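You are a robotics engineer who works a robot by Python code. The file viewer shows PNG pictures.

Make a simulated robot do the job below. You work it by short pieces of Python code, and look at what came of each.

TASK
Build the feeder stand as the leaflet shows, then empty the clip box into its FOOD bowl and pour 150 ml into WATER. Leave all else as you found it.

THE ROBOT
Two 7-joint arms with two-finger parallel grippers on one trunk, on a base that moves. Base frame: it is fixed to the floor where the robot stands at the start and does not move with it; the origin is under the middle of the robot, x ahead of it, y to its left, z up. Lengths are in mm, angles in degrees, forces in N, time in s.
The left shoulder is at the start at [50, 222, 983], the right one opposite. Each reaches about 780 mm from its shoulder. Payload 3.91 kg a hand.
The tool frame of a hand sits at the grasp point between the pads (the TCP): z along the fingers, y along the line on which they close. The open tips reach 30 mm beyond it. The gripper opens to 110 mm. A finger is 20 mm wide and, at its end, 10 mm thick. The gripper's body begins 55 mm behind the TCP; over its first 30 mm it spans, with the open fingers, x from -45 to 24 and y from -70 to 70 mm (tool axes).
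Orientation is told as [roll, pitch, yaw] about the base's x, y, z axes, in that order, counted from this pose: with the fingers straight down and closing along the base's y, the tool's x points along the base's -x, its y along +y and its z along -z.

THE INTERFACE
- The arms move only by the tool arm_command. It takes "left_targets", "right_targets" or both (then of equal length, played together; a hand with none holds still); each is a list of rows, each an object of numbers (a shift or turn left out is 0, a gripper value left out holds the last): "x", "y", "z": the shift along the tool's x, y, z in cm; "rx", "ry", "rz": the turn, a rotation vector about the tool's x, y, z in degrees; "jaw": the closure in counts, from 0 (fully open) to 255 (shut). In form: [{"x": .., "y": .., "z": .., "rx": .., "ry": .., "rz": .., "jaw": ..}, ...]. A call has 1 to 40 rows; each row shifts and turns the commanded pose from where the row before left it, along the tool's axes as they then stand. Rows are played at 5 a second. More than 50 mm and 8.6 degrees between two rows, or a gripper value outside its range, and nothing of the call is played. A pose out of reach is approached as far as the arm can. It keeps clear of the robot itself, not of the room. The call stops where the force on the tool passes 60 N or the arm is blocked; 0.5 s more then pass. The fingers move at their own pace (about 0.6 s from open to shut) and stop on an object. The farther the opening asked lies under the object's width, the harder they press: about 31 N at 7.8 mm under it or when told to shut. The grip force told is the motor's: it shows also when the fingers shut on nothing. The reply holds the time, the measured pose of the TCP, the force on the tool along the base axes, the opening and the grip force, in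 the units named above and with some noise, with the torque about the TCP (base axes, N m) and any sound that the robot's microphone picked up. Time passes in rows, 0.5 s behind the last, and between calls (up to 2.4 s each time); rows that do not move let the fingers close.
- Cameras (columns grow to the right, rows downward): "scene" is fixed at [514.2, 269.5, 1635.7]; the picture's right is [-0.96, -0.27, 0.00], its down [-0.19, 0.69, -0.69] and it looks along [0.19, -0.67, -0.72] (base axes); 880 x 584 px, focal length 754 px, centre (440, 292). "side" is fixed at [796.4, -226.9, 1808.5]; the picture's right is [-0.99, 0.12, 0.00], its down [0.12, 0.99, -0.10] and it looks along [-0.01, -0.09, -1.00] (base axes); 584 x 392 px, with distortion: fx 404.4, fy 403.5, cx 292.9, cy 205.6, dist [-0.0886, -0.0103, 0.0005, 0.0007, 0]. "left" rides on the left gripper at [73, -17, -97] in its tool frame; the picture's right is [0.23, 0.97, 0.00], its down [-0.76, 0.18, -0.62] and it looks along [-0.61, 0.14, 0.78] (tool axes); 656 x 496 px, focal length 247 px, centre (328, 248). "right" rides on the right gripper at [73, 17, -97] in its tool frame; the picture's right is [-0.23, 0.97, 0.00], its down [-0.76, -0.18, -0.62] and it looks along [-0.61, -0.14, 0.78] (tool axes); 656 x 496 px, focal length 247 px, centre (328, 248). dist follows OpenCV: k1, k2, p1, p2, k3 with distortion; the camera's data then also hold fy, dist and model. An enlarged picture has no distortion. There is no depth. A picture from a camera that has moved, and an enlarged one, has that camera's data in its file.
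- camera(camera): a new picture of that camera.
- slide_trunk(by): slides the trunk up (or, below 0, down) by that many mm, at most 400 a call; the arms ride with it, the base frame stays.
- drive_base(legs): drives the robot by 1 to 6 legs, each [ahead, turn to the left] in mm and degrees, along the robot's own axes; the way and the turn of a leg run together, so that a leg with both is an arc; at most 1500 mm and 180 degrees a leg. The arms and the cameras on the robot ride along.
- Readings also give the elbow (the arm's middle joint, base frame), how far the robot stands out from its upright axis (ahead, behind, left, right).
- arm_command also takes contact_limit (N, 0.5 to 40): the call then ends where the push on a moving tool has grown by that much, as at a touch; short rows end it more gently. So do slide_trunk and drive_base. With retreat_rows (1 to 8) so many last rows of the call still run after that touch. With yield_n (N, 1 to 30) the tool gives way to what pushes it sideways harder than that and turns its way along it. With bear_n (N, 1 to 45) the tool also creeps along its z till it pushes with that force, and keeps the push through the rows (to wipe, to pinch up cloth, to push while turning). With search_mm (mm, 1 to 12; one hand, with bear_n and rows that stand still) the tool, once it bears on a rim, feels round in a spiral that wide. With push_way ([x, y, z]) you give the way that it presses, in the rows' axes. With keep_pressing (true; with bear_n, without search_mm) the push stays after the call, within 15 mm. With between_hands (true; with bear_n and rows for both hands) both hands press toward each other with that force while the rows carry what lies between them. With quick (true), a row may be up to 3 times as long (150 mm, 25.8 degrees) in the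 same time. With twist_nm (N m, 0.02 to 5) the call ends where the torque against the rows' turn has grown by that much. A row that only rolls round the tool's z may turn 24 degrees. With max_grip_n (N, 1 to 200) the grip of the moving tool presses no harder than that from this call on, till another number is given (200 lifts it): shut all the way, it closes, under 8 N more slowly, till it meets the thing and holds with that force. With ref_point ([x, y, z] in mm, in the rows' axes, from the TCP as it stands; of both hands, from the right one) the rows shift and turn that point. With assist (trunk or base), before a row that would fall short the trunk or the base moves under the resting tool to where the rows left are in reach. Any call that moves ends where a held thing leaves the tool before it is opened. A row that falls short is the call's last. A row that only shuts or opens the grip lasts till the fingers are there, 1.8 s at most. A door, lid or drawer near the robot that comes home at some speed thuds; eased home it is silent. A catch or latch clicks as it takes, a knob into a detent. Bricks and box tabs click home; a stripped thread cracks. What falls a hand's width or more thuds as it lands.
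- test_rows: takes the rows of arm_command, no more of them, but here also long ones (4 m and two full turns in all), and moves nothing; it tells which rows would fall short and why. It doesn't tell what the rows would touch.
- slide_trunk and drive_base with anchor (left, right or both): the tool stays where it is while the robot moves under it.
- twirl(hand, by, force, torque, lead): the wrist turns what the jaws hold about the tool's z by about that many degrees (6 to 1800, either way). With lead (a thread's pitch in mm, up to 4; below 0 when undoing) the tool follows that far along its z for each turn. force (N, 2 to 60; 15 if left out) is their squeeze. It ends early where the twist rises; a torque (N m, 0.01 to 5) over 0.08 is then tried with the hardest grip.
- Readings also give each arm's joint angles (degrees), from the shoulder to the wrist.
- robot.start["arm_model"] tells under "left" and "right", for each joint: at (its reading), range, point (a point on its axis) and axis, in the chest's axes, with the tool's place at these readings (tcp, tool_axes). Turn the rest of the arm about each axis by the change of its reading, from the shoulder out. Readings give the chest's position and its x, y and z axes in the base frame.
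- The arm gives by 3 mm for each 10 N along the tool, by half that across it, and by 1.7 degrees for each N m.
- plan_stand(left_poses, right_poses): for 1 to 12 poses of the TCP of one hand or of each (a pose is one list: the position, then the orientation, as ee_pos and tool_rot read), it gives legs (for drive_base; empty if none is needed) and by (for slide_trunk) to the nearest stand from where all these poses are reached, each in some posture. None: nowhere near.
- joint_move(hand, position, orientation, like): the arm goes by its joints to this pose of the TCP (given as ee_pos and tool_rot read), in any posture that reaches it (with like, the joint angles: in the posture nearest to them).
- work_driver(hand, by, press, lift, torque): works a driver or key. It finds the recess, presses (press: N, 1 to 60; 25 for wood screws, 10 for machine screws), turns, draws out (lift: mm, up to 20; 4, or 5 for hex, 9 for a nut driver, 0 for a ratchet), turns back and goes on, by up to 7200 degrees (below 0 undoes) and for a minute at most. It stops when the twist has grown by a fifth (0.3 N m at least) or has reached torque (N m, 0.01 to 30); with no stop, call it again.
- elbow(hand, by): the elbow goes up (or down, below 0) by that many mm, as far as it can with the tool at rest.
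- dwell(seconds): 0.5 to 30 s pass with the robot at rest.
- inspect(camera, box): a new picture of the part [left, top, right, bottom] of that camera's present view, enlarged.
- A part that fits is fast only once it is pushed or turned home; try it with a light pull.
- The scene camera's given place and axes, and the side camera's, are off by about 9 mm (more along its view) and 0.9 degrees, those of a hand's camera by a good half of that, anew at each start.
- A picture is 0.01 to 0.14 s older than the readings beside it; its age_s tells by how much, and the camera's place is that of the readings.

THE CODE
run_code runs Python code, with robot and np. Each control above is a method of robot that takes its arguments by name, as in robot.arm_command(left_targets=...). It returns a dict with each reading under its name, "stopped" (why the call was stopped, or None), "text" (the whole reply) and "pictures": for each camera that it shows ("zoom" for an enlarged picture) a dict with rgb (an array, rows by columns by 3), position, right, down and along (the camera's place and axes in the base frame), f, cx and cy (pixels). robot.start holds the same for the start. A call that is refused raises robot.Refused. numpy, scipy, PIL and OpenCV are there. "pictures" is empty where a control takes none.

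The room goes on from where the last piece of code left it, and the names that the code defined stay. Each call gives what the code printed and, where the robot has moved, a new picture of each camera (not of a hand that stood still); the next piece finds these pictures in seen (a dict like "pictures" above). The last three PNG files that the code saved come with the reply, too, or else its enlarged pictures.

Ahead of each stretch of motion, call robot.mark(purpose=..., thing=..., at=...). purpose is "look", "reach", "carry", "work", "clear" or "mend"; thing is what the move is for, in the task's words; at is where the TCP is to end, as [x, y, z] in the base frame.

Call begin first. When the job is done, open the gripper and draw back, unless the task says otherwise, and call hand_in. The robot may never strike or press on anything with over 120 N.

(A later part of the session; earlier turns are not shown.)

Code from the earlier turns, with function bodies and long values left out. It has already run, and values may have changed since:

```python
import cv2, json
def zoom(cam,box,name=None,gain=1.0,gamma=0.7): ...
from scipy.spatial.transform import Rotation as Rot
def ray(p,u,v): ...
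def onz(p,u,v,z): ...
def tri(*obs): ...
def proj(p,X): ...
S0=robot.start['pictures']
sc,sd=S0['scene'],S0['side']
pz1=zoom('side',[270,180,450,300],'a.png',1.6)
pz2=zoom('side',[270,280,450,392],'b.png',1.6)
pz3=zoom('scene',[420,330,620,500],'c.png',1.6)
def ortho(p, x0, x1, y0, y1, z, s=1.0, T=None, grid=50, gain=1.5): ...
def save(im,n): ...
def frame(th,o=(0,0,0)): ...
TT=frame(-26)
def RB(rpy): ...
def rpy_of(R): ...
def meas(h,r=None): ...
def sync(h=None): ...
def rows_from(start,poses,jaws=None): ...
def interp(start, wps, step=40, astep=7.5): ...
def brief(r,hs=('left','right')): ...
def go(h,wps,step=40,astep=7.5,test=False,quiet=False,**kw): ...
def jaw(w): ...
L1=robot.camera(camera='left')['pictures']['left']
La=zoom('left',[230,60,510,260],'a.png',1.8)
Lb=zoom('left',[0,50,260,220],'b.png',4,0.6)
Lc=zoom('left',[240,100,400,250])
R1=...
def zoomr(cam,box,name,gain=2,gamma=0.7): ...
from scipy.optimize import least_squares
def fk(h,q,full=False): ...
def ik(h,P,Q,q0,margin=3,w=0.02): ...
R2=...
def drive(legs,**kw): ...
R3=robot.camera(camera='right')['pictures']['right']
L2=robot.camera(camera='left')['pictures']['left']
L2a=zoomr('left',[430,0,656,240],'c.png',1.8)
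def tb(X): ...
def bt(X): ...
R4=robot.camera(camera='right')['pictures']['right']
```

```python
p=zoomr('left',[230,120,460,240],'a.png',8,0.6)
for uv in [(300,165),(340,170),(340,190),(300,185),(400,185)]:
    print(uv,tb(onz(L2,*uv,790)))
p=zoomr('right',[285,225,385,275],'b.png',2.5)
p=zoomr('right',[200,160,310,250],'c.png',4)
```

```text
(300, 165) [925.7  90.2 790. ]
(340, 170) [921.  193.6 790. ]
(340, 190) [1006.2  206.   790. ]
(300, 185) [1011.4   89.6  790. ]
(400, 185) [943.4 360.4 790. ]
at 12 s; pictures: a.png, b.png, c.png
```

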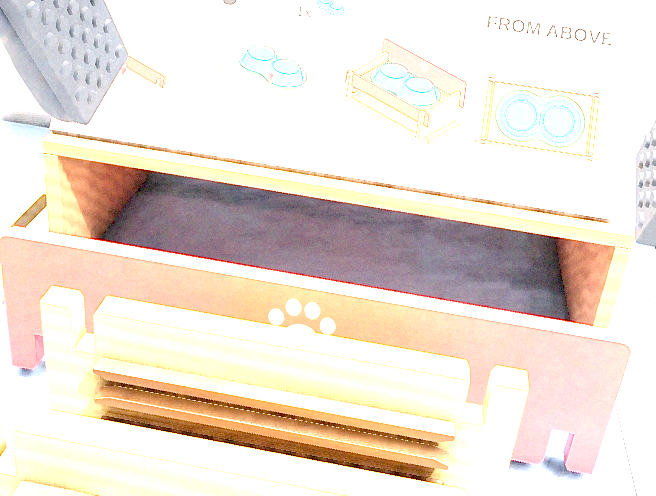

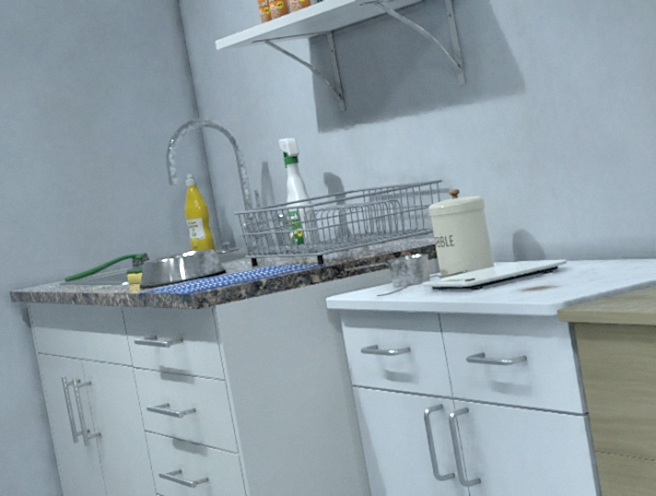

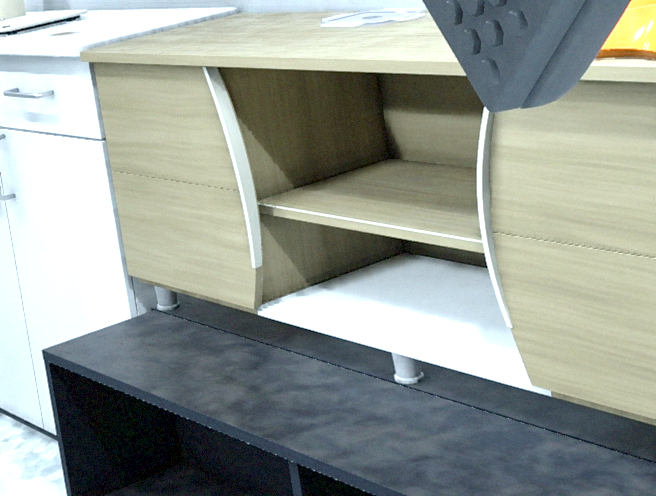

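```python
def show(p,name,gain=1.8,gamma=0.7,ticks=True,scale=1):
    a=(np.clip(p['rgb']/255*gain,0,1)**gamma*255).astype(np.uint8).copy()
    if scale!=1: a=cv2.resize(a,None,fx=scale,fy=scale,interpolation=cv2.INTER_CUBIC)
    save(a,name)
L2b=zoom('left',[535,160,656,250]);show(L2b,'a.png')
L2c=zoom('left',[430,130,550,220]);show(L2c,'b.png')
show(Lc,'c.png')
```

```text
at 12 s; pictures: a.png, b.png, c.png
```

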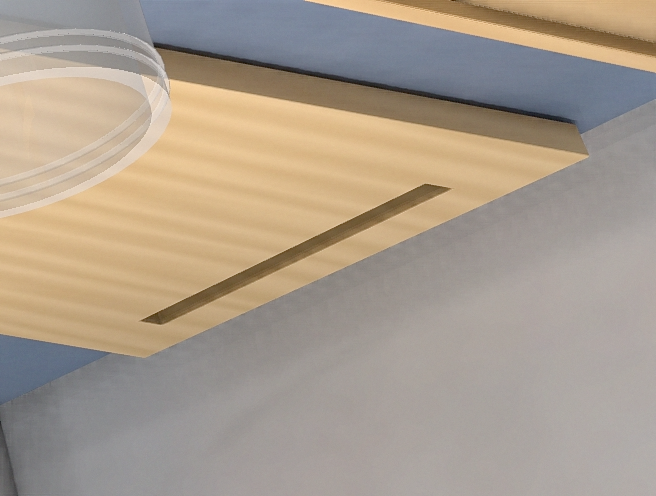

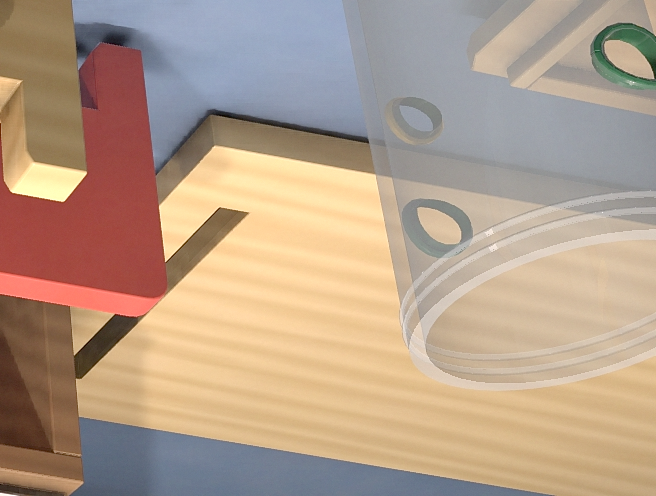

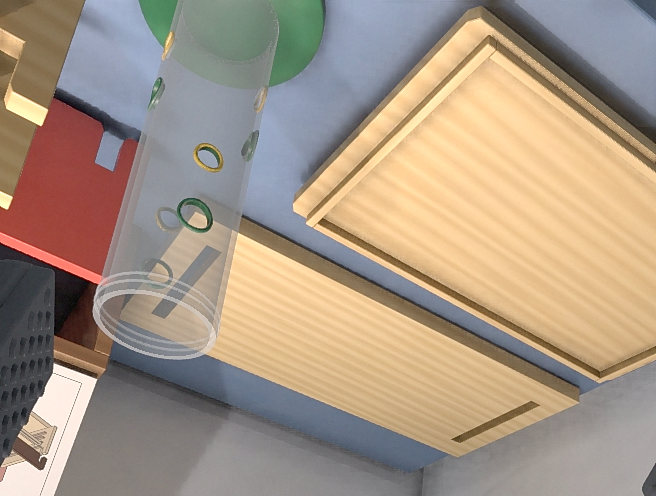

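```python
def T2(n,*obs):
    X,e=tri(*obs);print(n,tb(X),e);return X
T2('base FL top',(Lc,579,402),(L2b,589,155))
T2('base FL bot',(Lc,579,387),(L2b,574,123))
T2('base BL top',(Lc,458,457),(L2b,146,358))
T2('base FR top',(Lc,194,213),(L2c,214,146))
T2('slotL FL',(Lc,540,405),(L2b,452,188))
T2('slotL FR',(Lc,530,401),(L2b,426,183))
T2('slotL BL',(Lc,461,443),(L2b,161,324))
T2('slotL BR',(Lc,451,439),(L2b,139,320))
T2('slotR FL',(Lc,221,252),(L2c,249,212))
T2('slotR FR',(Lc,208,245),(L2c,219,207))
T2('room corner',(Lc,422,469),(L2b,0,406))
for z in (785,790,795):
    print(z,tb(onz(L2b,580,133,z)),tb(onz(L2b,655,97,z)),tb(onz(L2b,0,406,z)),tb(onz(La,622,281,z)),tb(onz(La,558,311,z)))
```

```text
base FL top [793.4 848.7 818.1] [0.3, 0.3]
base FL bot [793.3 848.5 802. ] [0.1, 0.1]
base BL top [972.8 844.2 819.8] [0.2, 0.2]
base FR top [780.8 443.8 821.9] [0.1, 0.1]
slotL FL [821.3 824.5 819.4] [0.4, 0.4]
slotL FR [819.  809.2 821.4] [0.6, 0.6]
slotL BL [948.7 828.7 815.3] [0.5, 0.5]
slotL BR [943.7 810.8 818.5] [0.4, 0.4]
slotR FL [811.4 478.3 820.5] [0.2, 0.2]
slotR FR [814.1 467.9 817.7] [0.2, 0.2]
room corner [1087.8  875.6  789.1] [0.3, 0.3]
785 [814.  886.1 785. ] [789.6 885.9 785. ] [1094.9  883.1  785. ] [512.2 888.5 785. ] [578.9 888.5 785. ]
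790 [809.3 877.7 790. ] [785.2 877.5 790. ] [1086.9  874.6  790. ] [509.7 882.  790. ] [575.6 882.  790. ]
795 [804.5 869.3 795. ] [780.7 869.  795. ] [1078.9  866.2  795. ] [507.2 875.5 795. ] [572.3 875.4 795. ]
at 12 s; pictures: none, as the robot has not moved
```

```python
L2d=zoomr('left',[590,0,656,50],'a.png',1.8)
L2e=zoomr('left',[505,95,575,150],'b.png',1.8)
p=zoom('side',[440,190,584,392],'c.png',2.5)
```

```text
at 12 s; pictures: a.png, b.png, c.png
```

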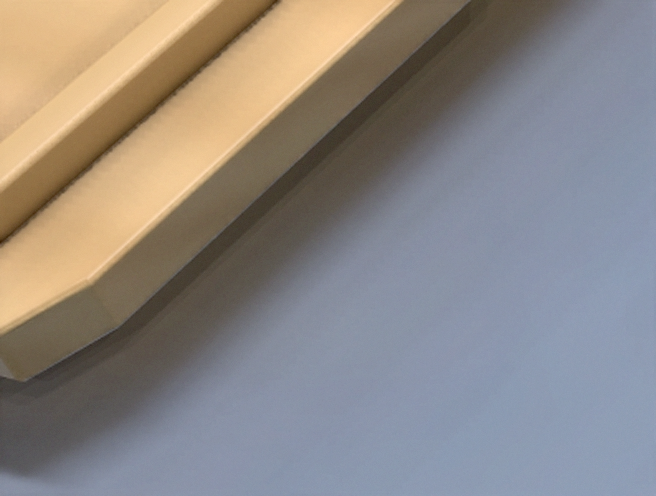

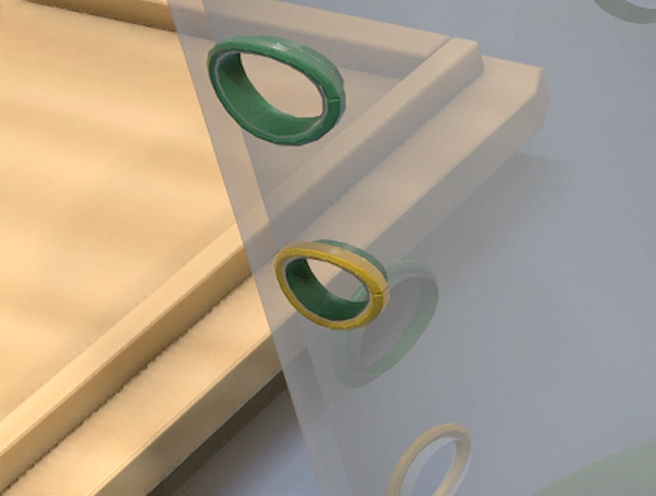

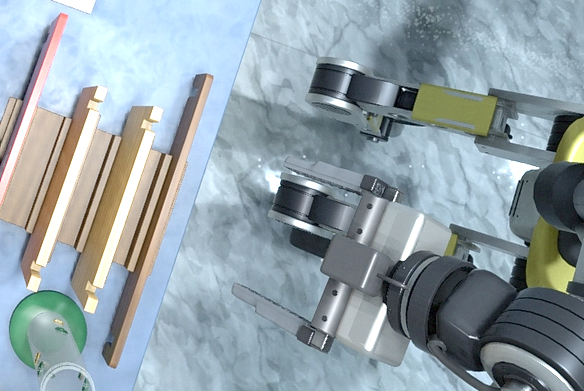

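```python
p=zoom('scene',[270,160,330,215],'a.png',1.6)
L2f=zoomr('left',[260,0,380,150],'b.png',1.8)
L2g=zoomr('left',[380,20,490,170],'c.png',1.8)
```

```text
at 12 s; pictures: a.png, b.png, c.png
```

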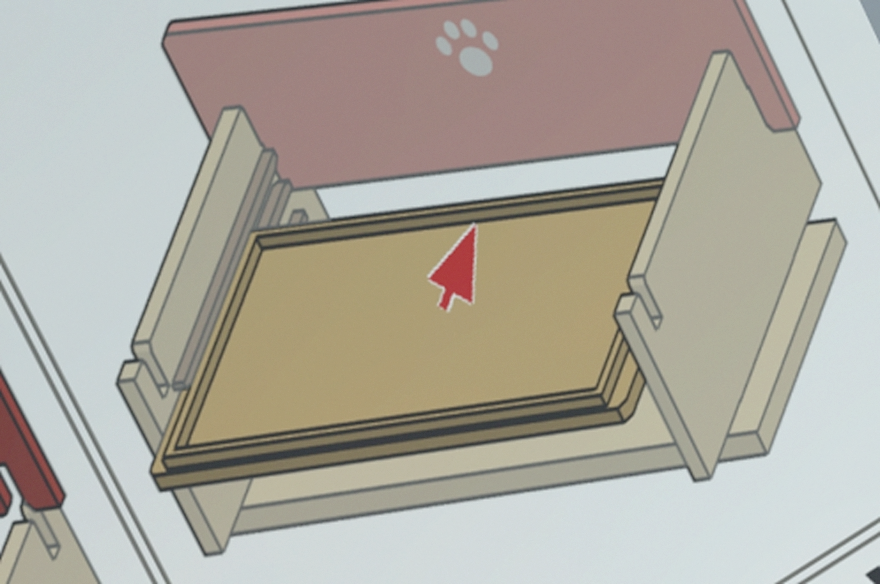

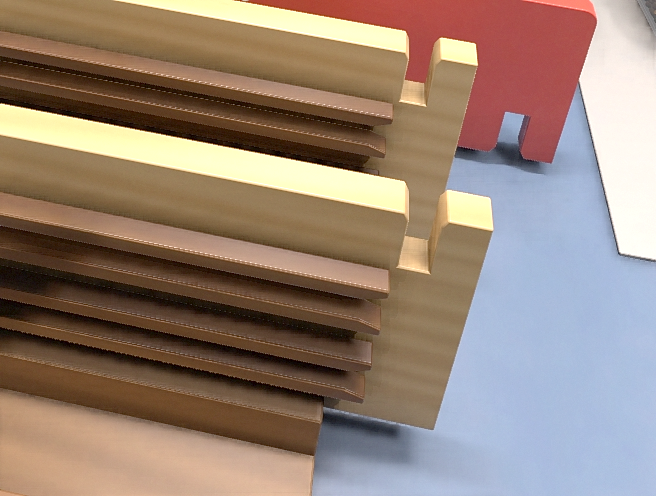

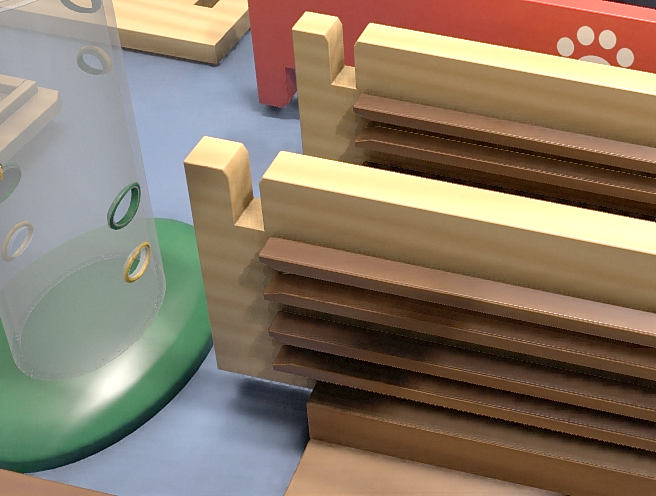

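```python
Z={}
def zz(key,cam,box,name,gain=1.7):
    Z[key]=zoom(cam,box);Z[key]['cam']=cam;show(Z[key],name,gain)
zz('sd1','side',[325,205,425,272],'a.png')
zz('sd2','side',[285,315,385,382],'b.png')
zz('sd3','side',[175,325,275,392],'c.png')
```

```text
at 12 s; pictures: a.png, b.png, c.png
```

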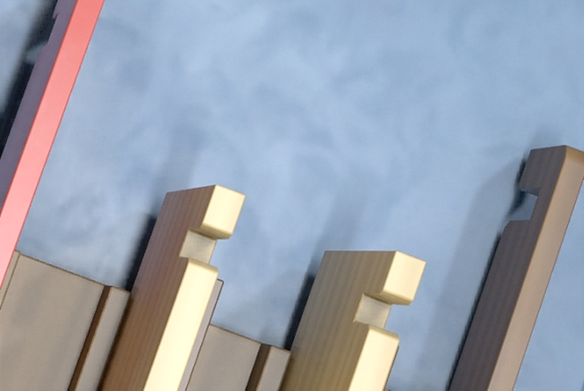

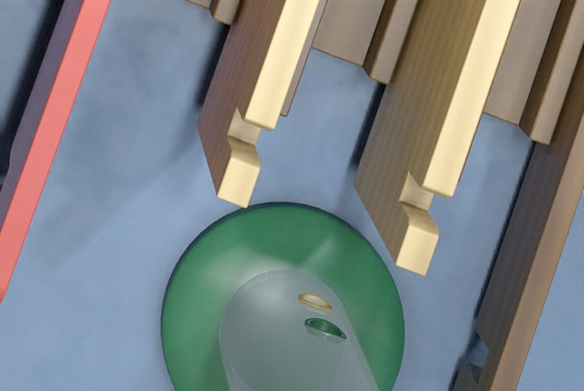

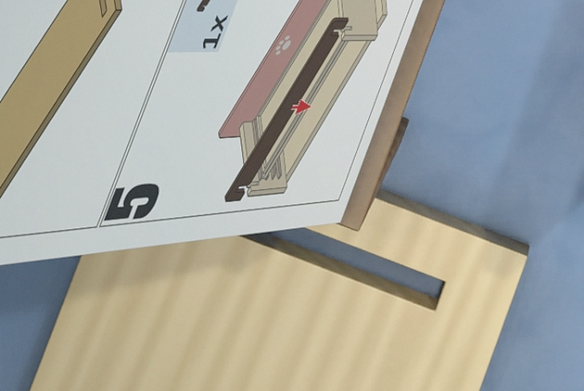

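```python
zz('sc1','scene',[410,375,555,471],'a.png')
zz('sc2','scene',[250,488,395,584],'b.png')
zz('sc3','scene',[0,488,170,584],'c.png')
```

```text
at 12 s; pictures: a.png, b.png, c.png
```

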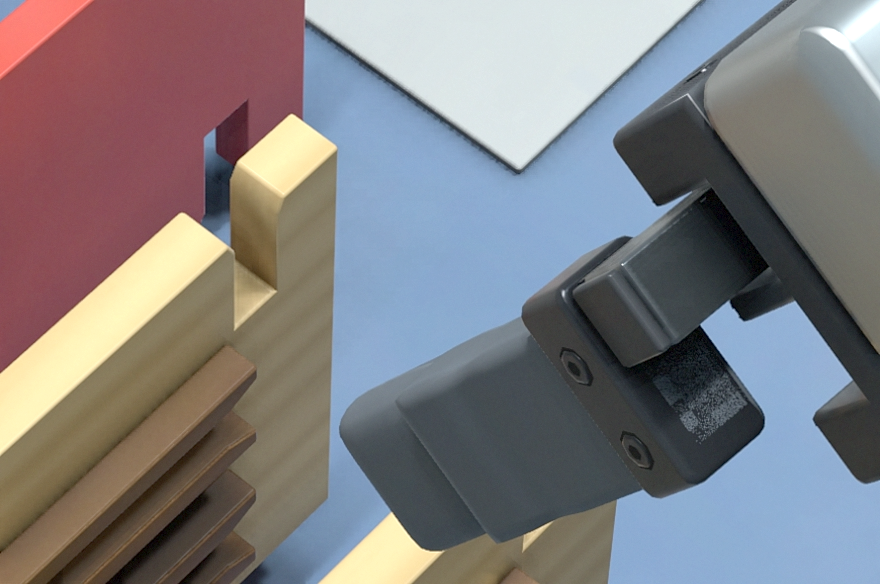

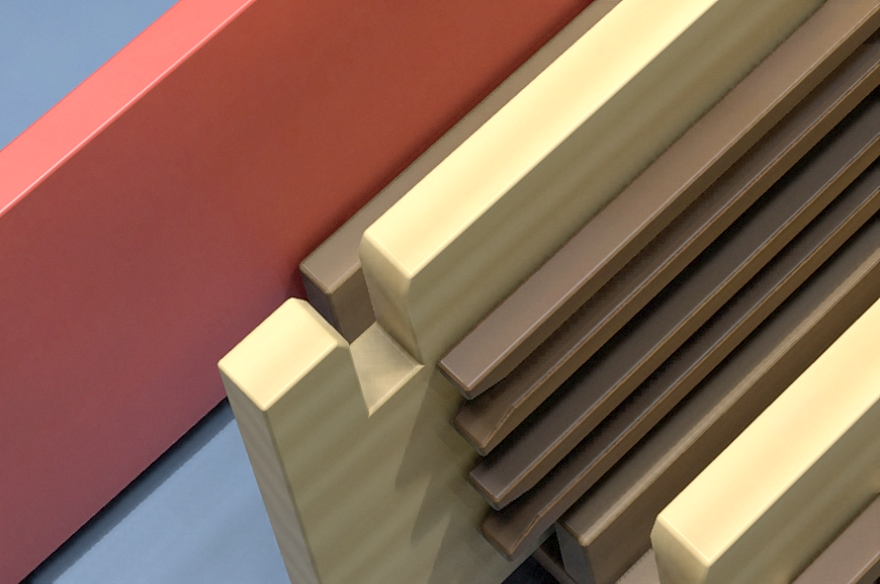

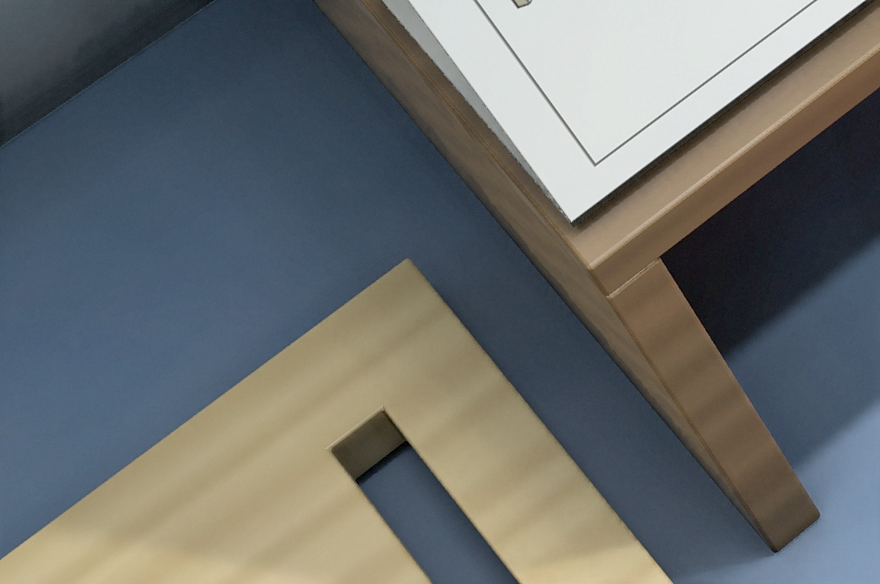

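```python
zz('l2a','left',[215,50,325,133],'a.png')
zz('l2b','left',[400,85,510,168],'b.png')
zz('l2c','left',[0,15,150,128],'c.png')
```

```text
at 12 s; pictures: a.png, b.png, c.png
```

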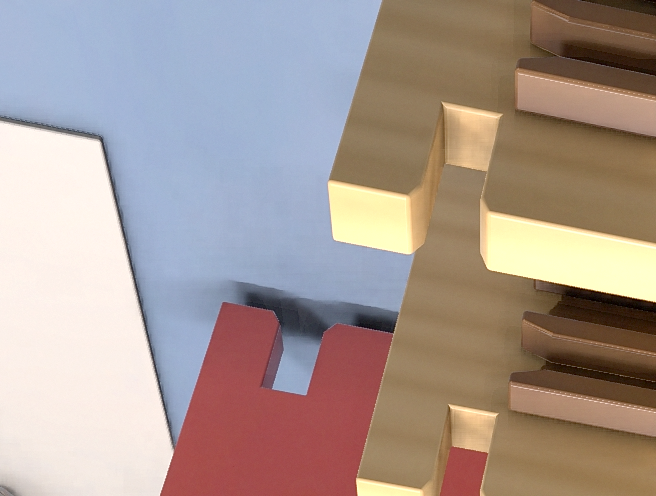

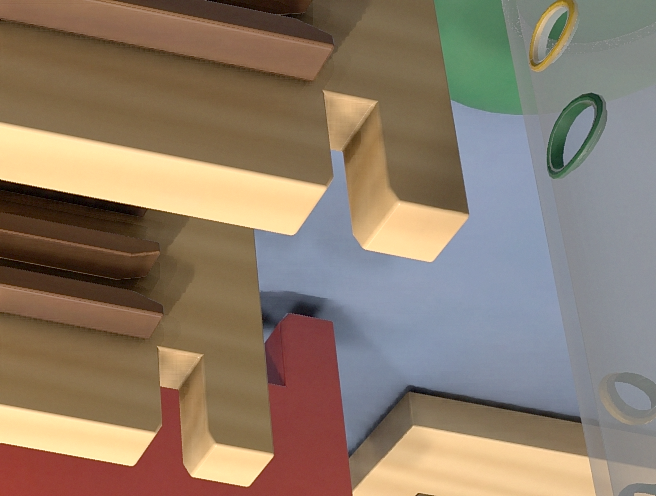

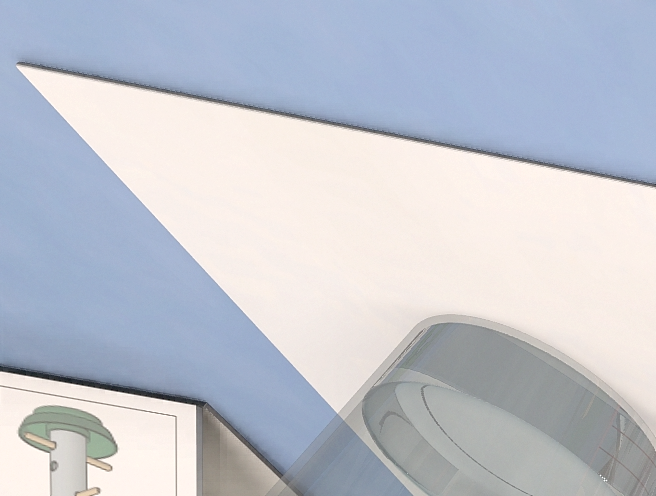

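```python
for p_,c in [(La,'left'),(Lb,'left'),(Lc,'left'),(L1,'left'),(L2,'left'),(L2a,'left'),(L2b,'left'),(L2c,'left'),(L2d,'left'),(L2e,'left'),(L2f,'left'),(L2g,'left'),(pz1,'side'),(pz2,'side'),(pz3,'scene'),(sc,'scene'),(sd,'side'),(S0['left'],'left'),(S0['right'],'right'),(R1,'right'),(R2,'right'),(R3,'right'),(R4,'right')]: p_['cam']=c
show(Lb,'a.png',1.7,scale=2)
zz('sd4','side',[270,20,430,205],'b.png')
zz('sc4','scene',[470,160,660,290],'c.png')
```

```text
at 12 s; pictures: a.png, b.png, c.png
```

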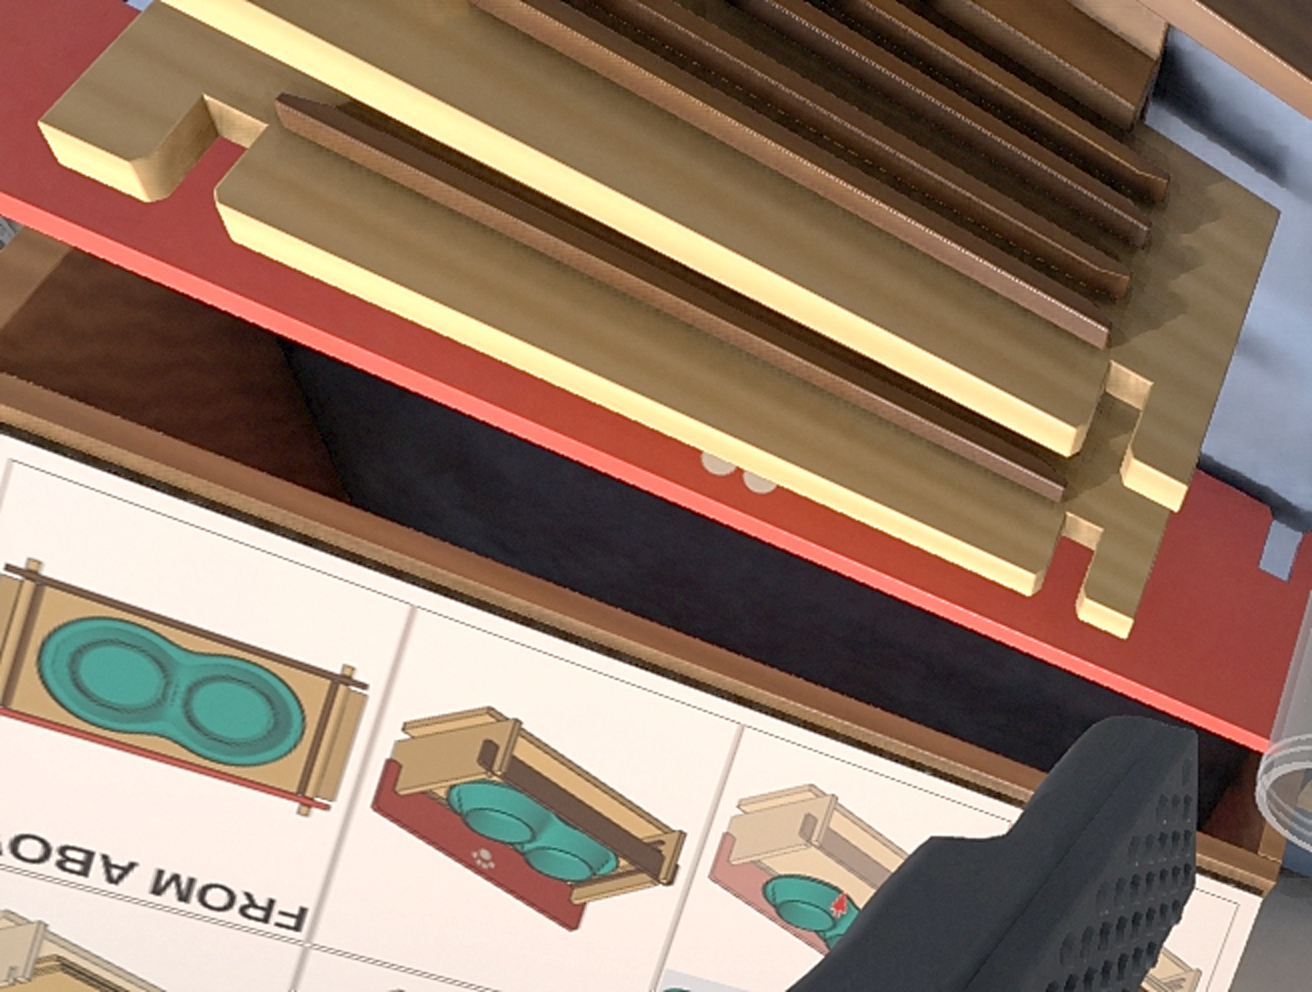

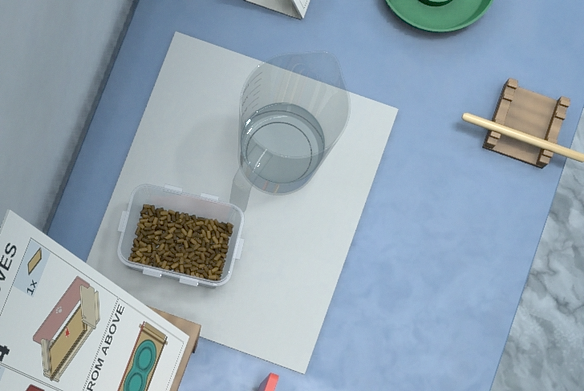

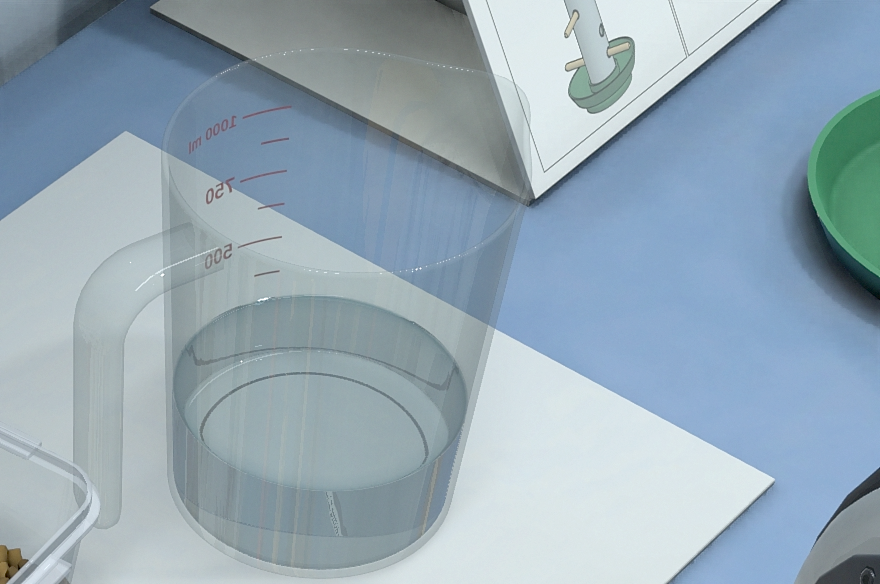

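```python
for p_ in [L2,L2a,L2b,L2c,Z['l2a'],Z['l2b'],L1,La,Lb,Lc]:
    print(p_['position'],np.round(p_['along']*1000),np.round(p_['right']*1000))
OBS=[]  # (point, pic, u, v)
def ob(pic,**pts):
    for k,(u,v) in pts.items(): OBS.append((k,pic,u,v))
ob(Z['sd1'],BRK=(216,185),BRF=(245,196),ARK=(396,251),ARF=(425,262))
ob(Z['sd2'],BLK=(217,197),BLF=(246,208),ALK=(395,264),ALF=(426,275))
ob(Z['sd3'],baseFR=(527,256),slotRFR=(445,281),slotRFL=(435,310),leafBL=(341,223))
ob(Z['sd4'],papNL=(304,373),papNR=(397,109),papFR=(176,32),birdBL=(303,19))
ob(Z['sc1'],BRK=(292,113),BRF=(338,150),papNL=(519,171),BRbot=(328,498),BRni=(234,331),BRno=(277,291))
ob(Z['sc2'],BLK=(218,364),BLF=(265,412),BLno=(369,416),BLni=(424,365))
ob(Z['sc3'],baseBR=(408,258),slotRBR=(384,408),slotRBL=(330,448),leafBL=(572,222))
ob(Z['sc4'],papNR=(774,480),papFR=(126,131),birdBL=(532,202))
ob(pz3,ARK=(392,338),ARF=(420,360))
ob(Z['l2a'],ARF=(329,180),ARK=(333,240),papNL=(101,138),BRF=(357,478),BRno=(448,404),BRni=(497,413),ARno=(443,102),ARni=(502,114))
ob(Z['l2b'],ALF=(469,214),ALK=(432,263),BLF=(274,455),BLK=(250,487),BLni=(158,347),BLno=(204,354),baseFR=(413,421),ALni=(324,91),ALno=(378,101))
ob(Z['l2c'],papNR=(16,64),birdBL=(201,404))
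h=lambda u,v:(u/2,v/2)
ob(Lb,BRF=h(38,123),BRK=h(57,163),BRno=h(204,94),BRni=h(267,126),ALF=h(1187,486),ALK=h(1178,512),BLF=h(1134,617),BLK=h(1128,639),ALni=h(1110,361),ALno=h(1153,383),BLni=h(1065,513),BLno=h(1104,532),ALbot=h(1280,212))
ob(Lc,baseFL=(579,402),baseFLb=(579,387),baseBL=(458,457),baseFR=(194,213),slotLFL=(540,405),slotLFR=(530,401),slotLBL=(461,443),slotLBR=(451,439),slotRFL=(221,252),slotRFR=(208,245),corner=(422,469),slotRBL=(166,317),slotRBR=(153,313))
ob(L2b,baseFL=(589,155),baseFLb=(574,123),baseBL=(146,358),slotLFL=(452,188),slotLFR=(426,183),slotLBL=(161,324),slotLBR=(139,320),corner=(0,406))
ob(L2c,slotRFL=(249,212),slotRFR=(219,207))
ob(L2g,ALbot=(656-216,496-370))
ob(L2f,ARbot=(656-434,496-430))
CAL={c:np.zeros(6) for c in ['scene','side','left','right']}
def cal(p,d=None):
    d=CAL[p['cam']] if d is None else d
    M=np.array([p['right'],p['down'],p['along']],float).T
    U,_,Vt=np.linalg.svd(M);M=U@Vt
    M2=M@Rot.from_rotvec(np.radians(d[3:])).as_matrix()
    q=dict(p);q['position']=np.array(p['position'])+M@d[:3];q['right'],q['down'],q['along']=M2.T
    return q
def posekey(p): return (p['cam'],)+tuple(np.round(np.array(p['position'])/25).astype(int))
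def BA(OBS,extra=None,verbose=True):
    from collections import Counter
    cnt=Counter(o[0] for o in OBS); O=[o for o in OBS if cnt[o[0]]>1]
    names=sorted(set(o[0] for o in O)); cams=list(CAL)
    X0=np.array([tri(*[(cal(p),u,v) for k,p,u,v in O if k==n])[0] for n in names])
    pics=list({id(o[1]):o[1] for o in O}.values()); hp=[p for p in pics if p['cam'] in('left','right')]
    hi={id(p):i for i,p in enumerate(hp)}
    grp={id(p):([names.index(k) for k,q,u,v in O if q is p],np.array([(u,v) for k,q,u,v in O if q is p],float)) for p in pics}
    sig={'scene':[5,5,8,.55,.55,.55],'side':[5,5,8,.55,.55,.55],'left':[3,3,4,.35,.35,.35],'right':[3,3,4,.35,.35,.35]}
    def f(x):
        c=x[:24].reshape(4,6);e=x[24:24+6*len(hp)].reshape(-1,6);X=x[24+6*len(hp):].reshape(-1,3);res=[]
        for p in pics:
            d=c[cams.index(p['cam'])]+(e[hi[id(p)]] if id(p) in hi else 0)
            ii,uv=grp[id(p)];res.append(((proj(cal(p,d),X[ii])-uv)/1.3).ravel())
        for i,k in enumerate(cams): res.append(c[i]/sig[k])
        res.append((e/np.array([.4,.4,.4,.06,.06,.06])).ravel())
        if extra: res.append(np.array(extra(dict(zip(names,X)))))
        return np.concatenate(res)
    x0=np.r_[np.concatenate([CAL[k] for k in cams]),np.zeros(6*len(hp)),X0.ravel()]
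    s=least_squares(f,x0,loss='soft_l1',f_scale=2,x_scale='jac')
    for i,k in enumerate(cams): CAL[k]=s.x[6*i:6*i+6]
    P=dict(zip(names,s.x[24+6*len(hp):].reshape(-1,3)))
    C=np.linalg.pinv(s.jac.T@s.jac);sdv=np.sqrt(np.diag(C))
    if verbose:
        print('rms',np.sqrt(np.mean(s.fun**2)))
        for i,k in enumerate(cams): print(k,np.round(CAL[k],2).tolist(),np.round(sdv[6*i:6*i+6],2).tolist())
        j=0
        for p in pics:
            for ii in grp[id(p)][0]:
                if np.hypot(*s.fun[j:j+2])>3: print('  outlier',names[ii],p['cam'],s.fun[j:j+2]*1.3)
                j+=2
    return P
def ex(P):
    z=lambda n:P[n][2]
    r=[]
    for g in (['baseFL','baseBL','baseFR','slotLFL','slotLFR','slotLBL','slotLBR','slotRFL','slotRFR','slotRBL','slotRBR'],['papNL','papNR','papFR']):
        m=np.mean([z(n) for n in g]); r+=[(z(n)-m)/0.2 for n in g]
    r.append((z('papNL')-1-z('baseFLb'))/1)
    return r
PT=BA(OBS,ex)
for k,v in PT.items(): print(k,tb(v))
```

```text
[ 436.4  -36.3 1216. ] [ 854. -361. -374.] [ 346.  932. -109.]
[ 436.4  -36.3 1216. ] [ 854. -361. -374.] [ 346.  932. -109.]
[ 436.4  -36.7 1215.9] [ 854. -361. -374.] [ 346.  932. -109.]
[ 436.4  -36.7 1215.9] [ 854. -361. -374.] [ 346.  932. -109.]
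[ 436.4  -36.7 1215.9] [ 854. -361. -374.] [ 346.  932. -109.]
[ 436.4  -36.7 1215.9] [ 854. -361. -374.] [ 346.  932. -109.]
[ 406.9  164.2 1216.7] [ 925.   61. -375.] [-109.  988. -109.]
[ 406.9  164.2 1216.7] [ 925.   61. -375.] [-109.  988. -109.]
[ 406.9  164.2 1216.7] [ 925.   61. -375.] [-109.  988. -109.]
[ 406.9  164.2 1216.7] [ 925.   61. -375.] [-109.  988. -109.]
rms 0.3691675736209481
scene [-8.58, -2.96, -0.5, 0.44, -0.4, 0.29] [3.3, 2.64, 3.32, 0.15, 0.21, 0.22]
side [0.46, 1.27, 7.87, 0.27, 0.04, 0.06] [4.19, 3.44, 4.4, 0.21, 0.29, 0.23]
left [-2.28, -0.47, -2.34, -0.02, 0.3, -0.04] [1.91, 2.54, 2.85, 0.18, 0.22, 0.11]
right [0.0, -0.0, 0.0, -0.0, -0.0, 0.0] [3.0, 3.0, 4.0, 0.35, 0.35, 0.35]
ALF [605.5 328.9 947.3]
ALK [617.4 329.1 947.4]
ALbot [605.3 329.6 829.5]
ALni [604.9 300.8 919.6]
ALno [605.2 312.6 919.3]
ARF [600.9  80.8 946.4]
ARK [612.3  80.4 947.1]
BLF [675.4 328.  947.1]
BLK [686.7 327.9 947.7]
BLni [674.7 299.5 919.7]
BLno [674.8 311.4 919.5]
BRF [670.5  79.5 946.6]
BRK [682.   79.1 947.2]
BRni [671.3 107.8 918.3]
BRno [671.1  95.9 918.3]
baseBL [965.2 842.5 822.4]
baseFL [784.8 843.3 822.4]
baseFLb [786.6 846.1 804.8]
baseFR [776.2 443.7 822.4]
birdBL [ 846.3 -451.2  807.4]
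corner [1078.8  873.5  792.7]
leafBL [851.2 420.3 939.4]
papFR [ 992.9 -384.5  805.6]
papNL [701.7 -22.6 805.6]
papNR [ 695.8 -379.7  805.6]
slotLBL [935.1 819.5 822.4]
slotLBR [934.5 806.8 822.4]
slotLFL [813.8 821.3 822.4]
slotLFR [813.4 809.  822.4]
slotRBL [926.8 475.9 822.4]
slotRBR [926.4 463.4 822.4]
slotRFL [806.  477.8 822.4]
slotRFR [806.  465.4 822.4]
at 12 s; pictures: none, as the robot has not moved
```

```python
TT=frame(-27.0)
ZT=805
for k,v in PT.items(): print(k,tb(v),end='; ')
Z['sd5']=zoom('side',[250,0,530,260]);Z['sd5']['cam']='side'
save(ortho(cal(Z['sd5']),450,1080,-560,160,ZT,1.5,T=TT,grid=50),'a.png')
save(ortho(cal(La),450,1080,330,920,ZT,1.5,T=TT,grid=50),'b.png')
save(ortho(cal(sc),450,1150,-1500,-300,ZT,0.9,T=TT,grid=100),'c.png')
```

```text
ALF [599.6 339.5 947.3]; ALK [611.6 339.9 947.4]; ALbot [599.5 340.1 829.5]; ALni [599.6 311.3 919.6]; ALno [599.6 323.1 919.3]; ARF [599.4  91.2 946.4]; ARK [610.8  91.1 947.1]; BLF [669.5 339.7 947.1]; BLK [680.9 339.8 947.7]; BLni [669.3 311.3 919.7]; BLno [669.3 323.2 919.5]; BRF [669.   91.2 946.6]; BRK [680.5  91.  947.2]; BRni [669.3 119.5 918.3]; BRno [669.3 107.6 918.3]; baseBL [950.3 859.2 822.4]; baseFL [769.9 856.8 822.4]; baseFLb [771.7 859.7 804.8]; baseFR [768.3 457.2 822.4]; birdBL [ 854.  -436.4  807.4]; corner [1063.4  892.2  792.7]; leafBL [843.8 435.1 939.4]; papFR [ 999.4 -367.1  805.6]; papNL [701.9 -10.4 805.6]; papNR [ 702.3 -367.5  805.6]; slotLBL [920.7 835.7 822.4]; slotLBR [920.2 823.  822.4]; slotLFL [799.4 835.4 822.4]; slotLFR [799.2 823.1 822.4]; slotRBL [918.3 492.  822.4]; slotRBR [918.1 479.4 822.4]; slotRFL [797.6 491.8 822.4]; slotRFR [797.7 479.4 822.4];
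at 12 s; pictures: a.png, b.png, c.png
```

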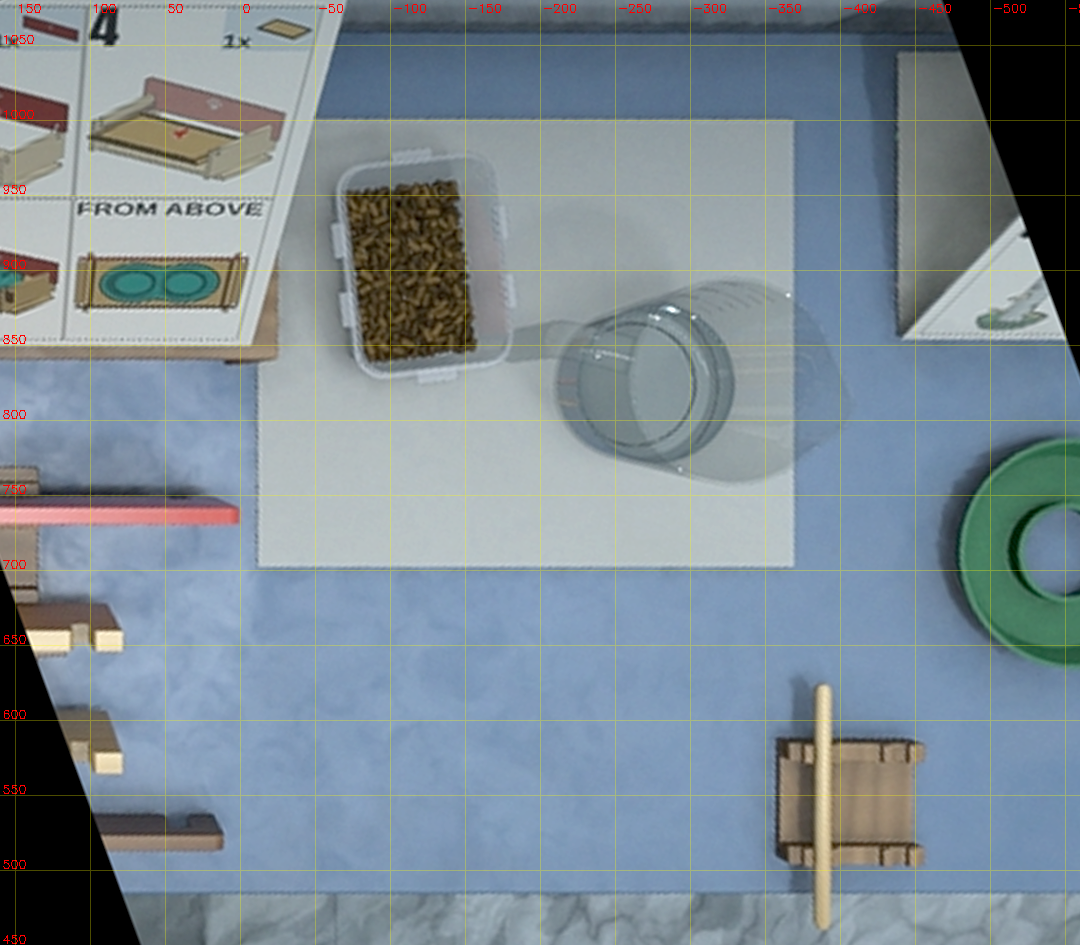

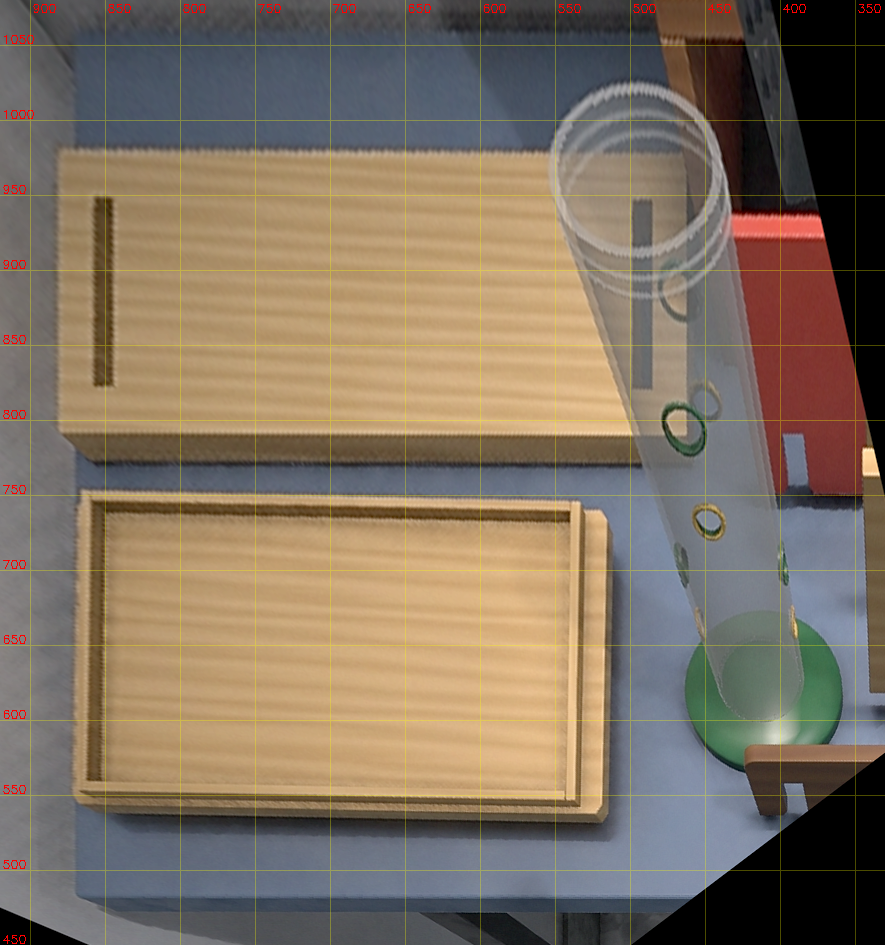

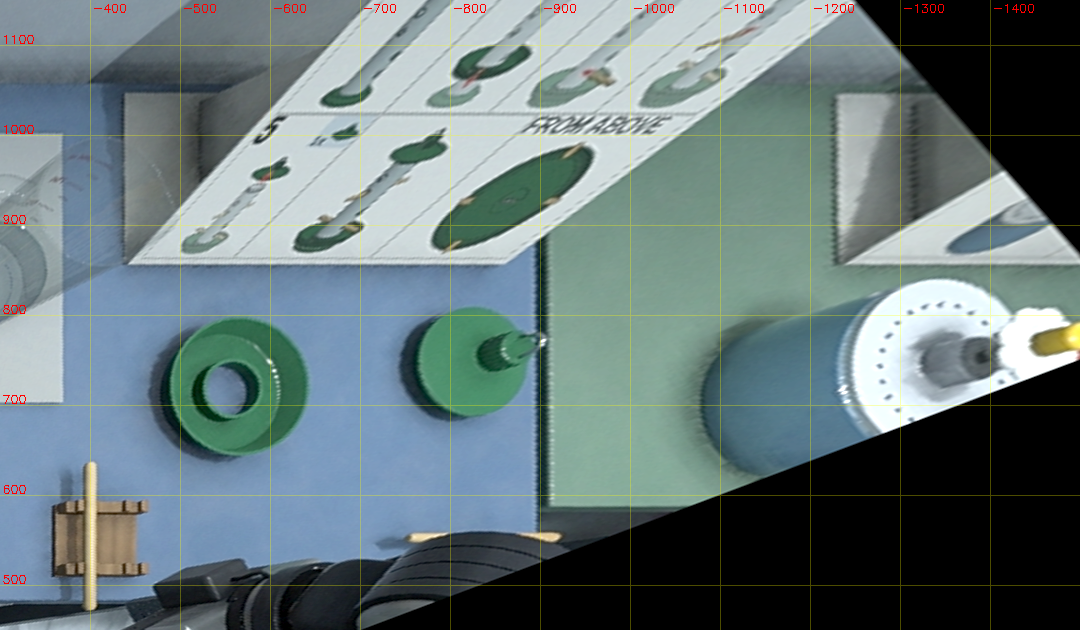

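```python
zz('sd6','side',[415,40,505,110],'a.png')
zz('sc6','scene',[675,255,800,345],'b.png')
zz('sd7','side',[310,35,395,125],'c.png')
```

```text
at 12 s; pictures: a.png, b.png, c.png
```

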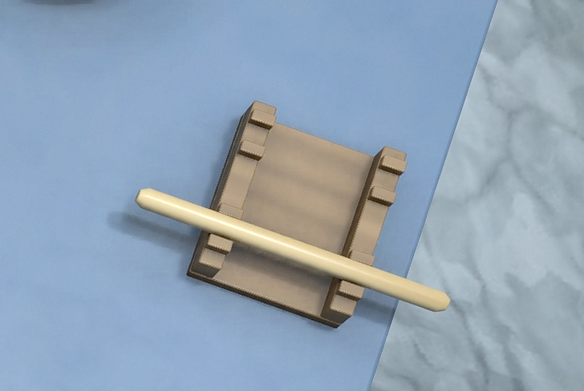

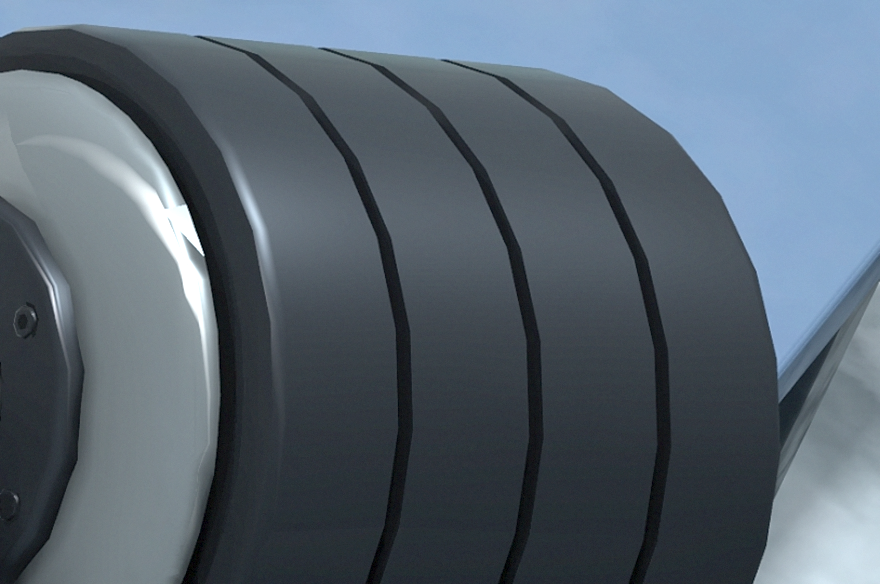

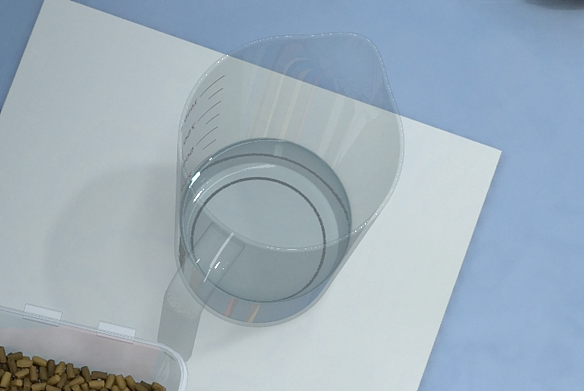

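```python
def W(p,u,v,z): return tb(onz(cal(p),u,v,z))
def TR(*obs):
    X,e=tri(*[(cal(p),u,v) for p,u,v in obs]); return tb(X),e
def PJ(p,X): return proj(cal(p),np.atleast_2d(X)@TT[:3,:3].T)
print('holder',W(Z['sd6'],186,275,805),W(Z['sd6'],335,328,805))
print('perch',TR((Z['sd6'],137,196),(sc,687,277)),TR((Z['sd6'],450,303),(sc,787,329)))
print('red R bottom',TR((Z['l2a'],223,302),(Z['sc1'],303,150))[0], W(Z['l2a'],223,302,811),W(Z['l2b'],333,322,811))
print('red notch',TR((Z['l2a'],261,387),(Z['sc1'],249,99)),TR((Z['l2a'],308,395),(Z['sc1'],204,137)))
print('red notch L',TR((Z['l2b'],286,385),(Lb,1260/2,567/2)),TR((Z['l2b'],286,385),(Lb,1287/2,581/2)))
print('rail R top',TR((pz1,503,168),(pz3,694,488)),TR((pz1,488,162),(pz3,672,470)))
print('red R top',TR((pz1,241,58),(pz3,235,58)),TR((pz1,229,53),(pz3,213,44)))
def fitcirc(obs,z,x0,fixz=True):
    def f(x):
        zz_=z if fixz else x[3]
        return np.concatenate([[np.hypot(*(W(p,u,v,zz_)[:2]-x[:2]))-x[2] for u,v in pts] for p,pts in obs])
    s=least_squares(f,x0 if fixz else list(x0)+[z]);return s.x,np.abs(s.fun).max()
print('jug bottom',fitcirc([(Z['sc4'],[(167,480),(205,541),(310,577),(410,553),(451,510)]),(Z['sd7'],[(181,262),(205,310),(260,326),(300,313)])],806,[820,-260,50],False))
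print('jug rim',fitcirc([(Z['sc4'],[(163,150),(200,78),(290,49),(210,235),(350,272),(470,250)]),(Z['sd7'],[(179,145),(200,80),(205,215),(290,251),(360,230),(400,170)])],950,[820,-260,60],False))
print('water',fitcirc([(Z['sc4'],[(174,375),(220,313),(310,296),(420,325),(467,400),(330,490),(220,455)])],845,[820,-260,50]))
```

```text
holder [ 587.7 -356.7  805. ] [ 509.5 -356.2  805. ]
perch (array([ 627.4, -375.7,  826.4]), [0.2, 0.2]) (array([ 467.8, -375.4,  828.5]), [0.1, 0.1])
red R bottom [736.9  22.1 816.4] [742.8  18.8 811. ] [744.2 413.9 811. ]
red notch (array([738.4,  38.8, 847.7]), [0.1, 0.1]) (array([739. ,  52.4, 847. ]), [0.2, 0.2])
red notch L (array([719.4, 378.4, 866. ]), [2.4, 2.4]) (array([739. , 391.8, 847.6]), [0.1, 0.1])
rail R top (array([530. ,  21.5, 862.7]), [0.1, 0.1]) (array([540.4,  20.2, 860.6]), [0.7, 0.7])
red R top (array([739.9,  20.1, 919.2]), [0.0, 0.0]) (array([749.3,  20.4, 920.1]), [0.7, 0.7])
jug bottom (array([ 822.9, -256.7,   49.2,  807.5]), np.float64(2.463242071984766))
jug rim (array([ 823.4, -255. ,   58.8,  952.7]), np.float64(1.6548755674205893))
water (array([ 826.3, -261.4,   50.4]), np.float64(1.2370715895330093))
at 12 s; pictures: none, as the robot has not moved
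```

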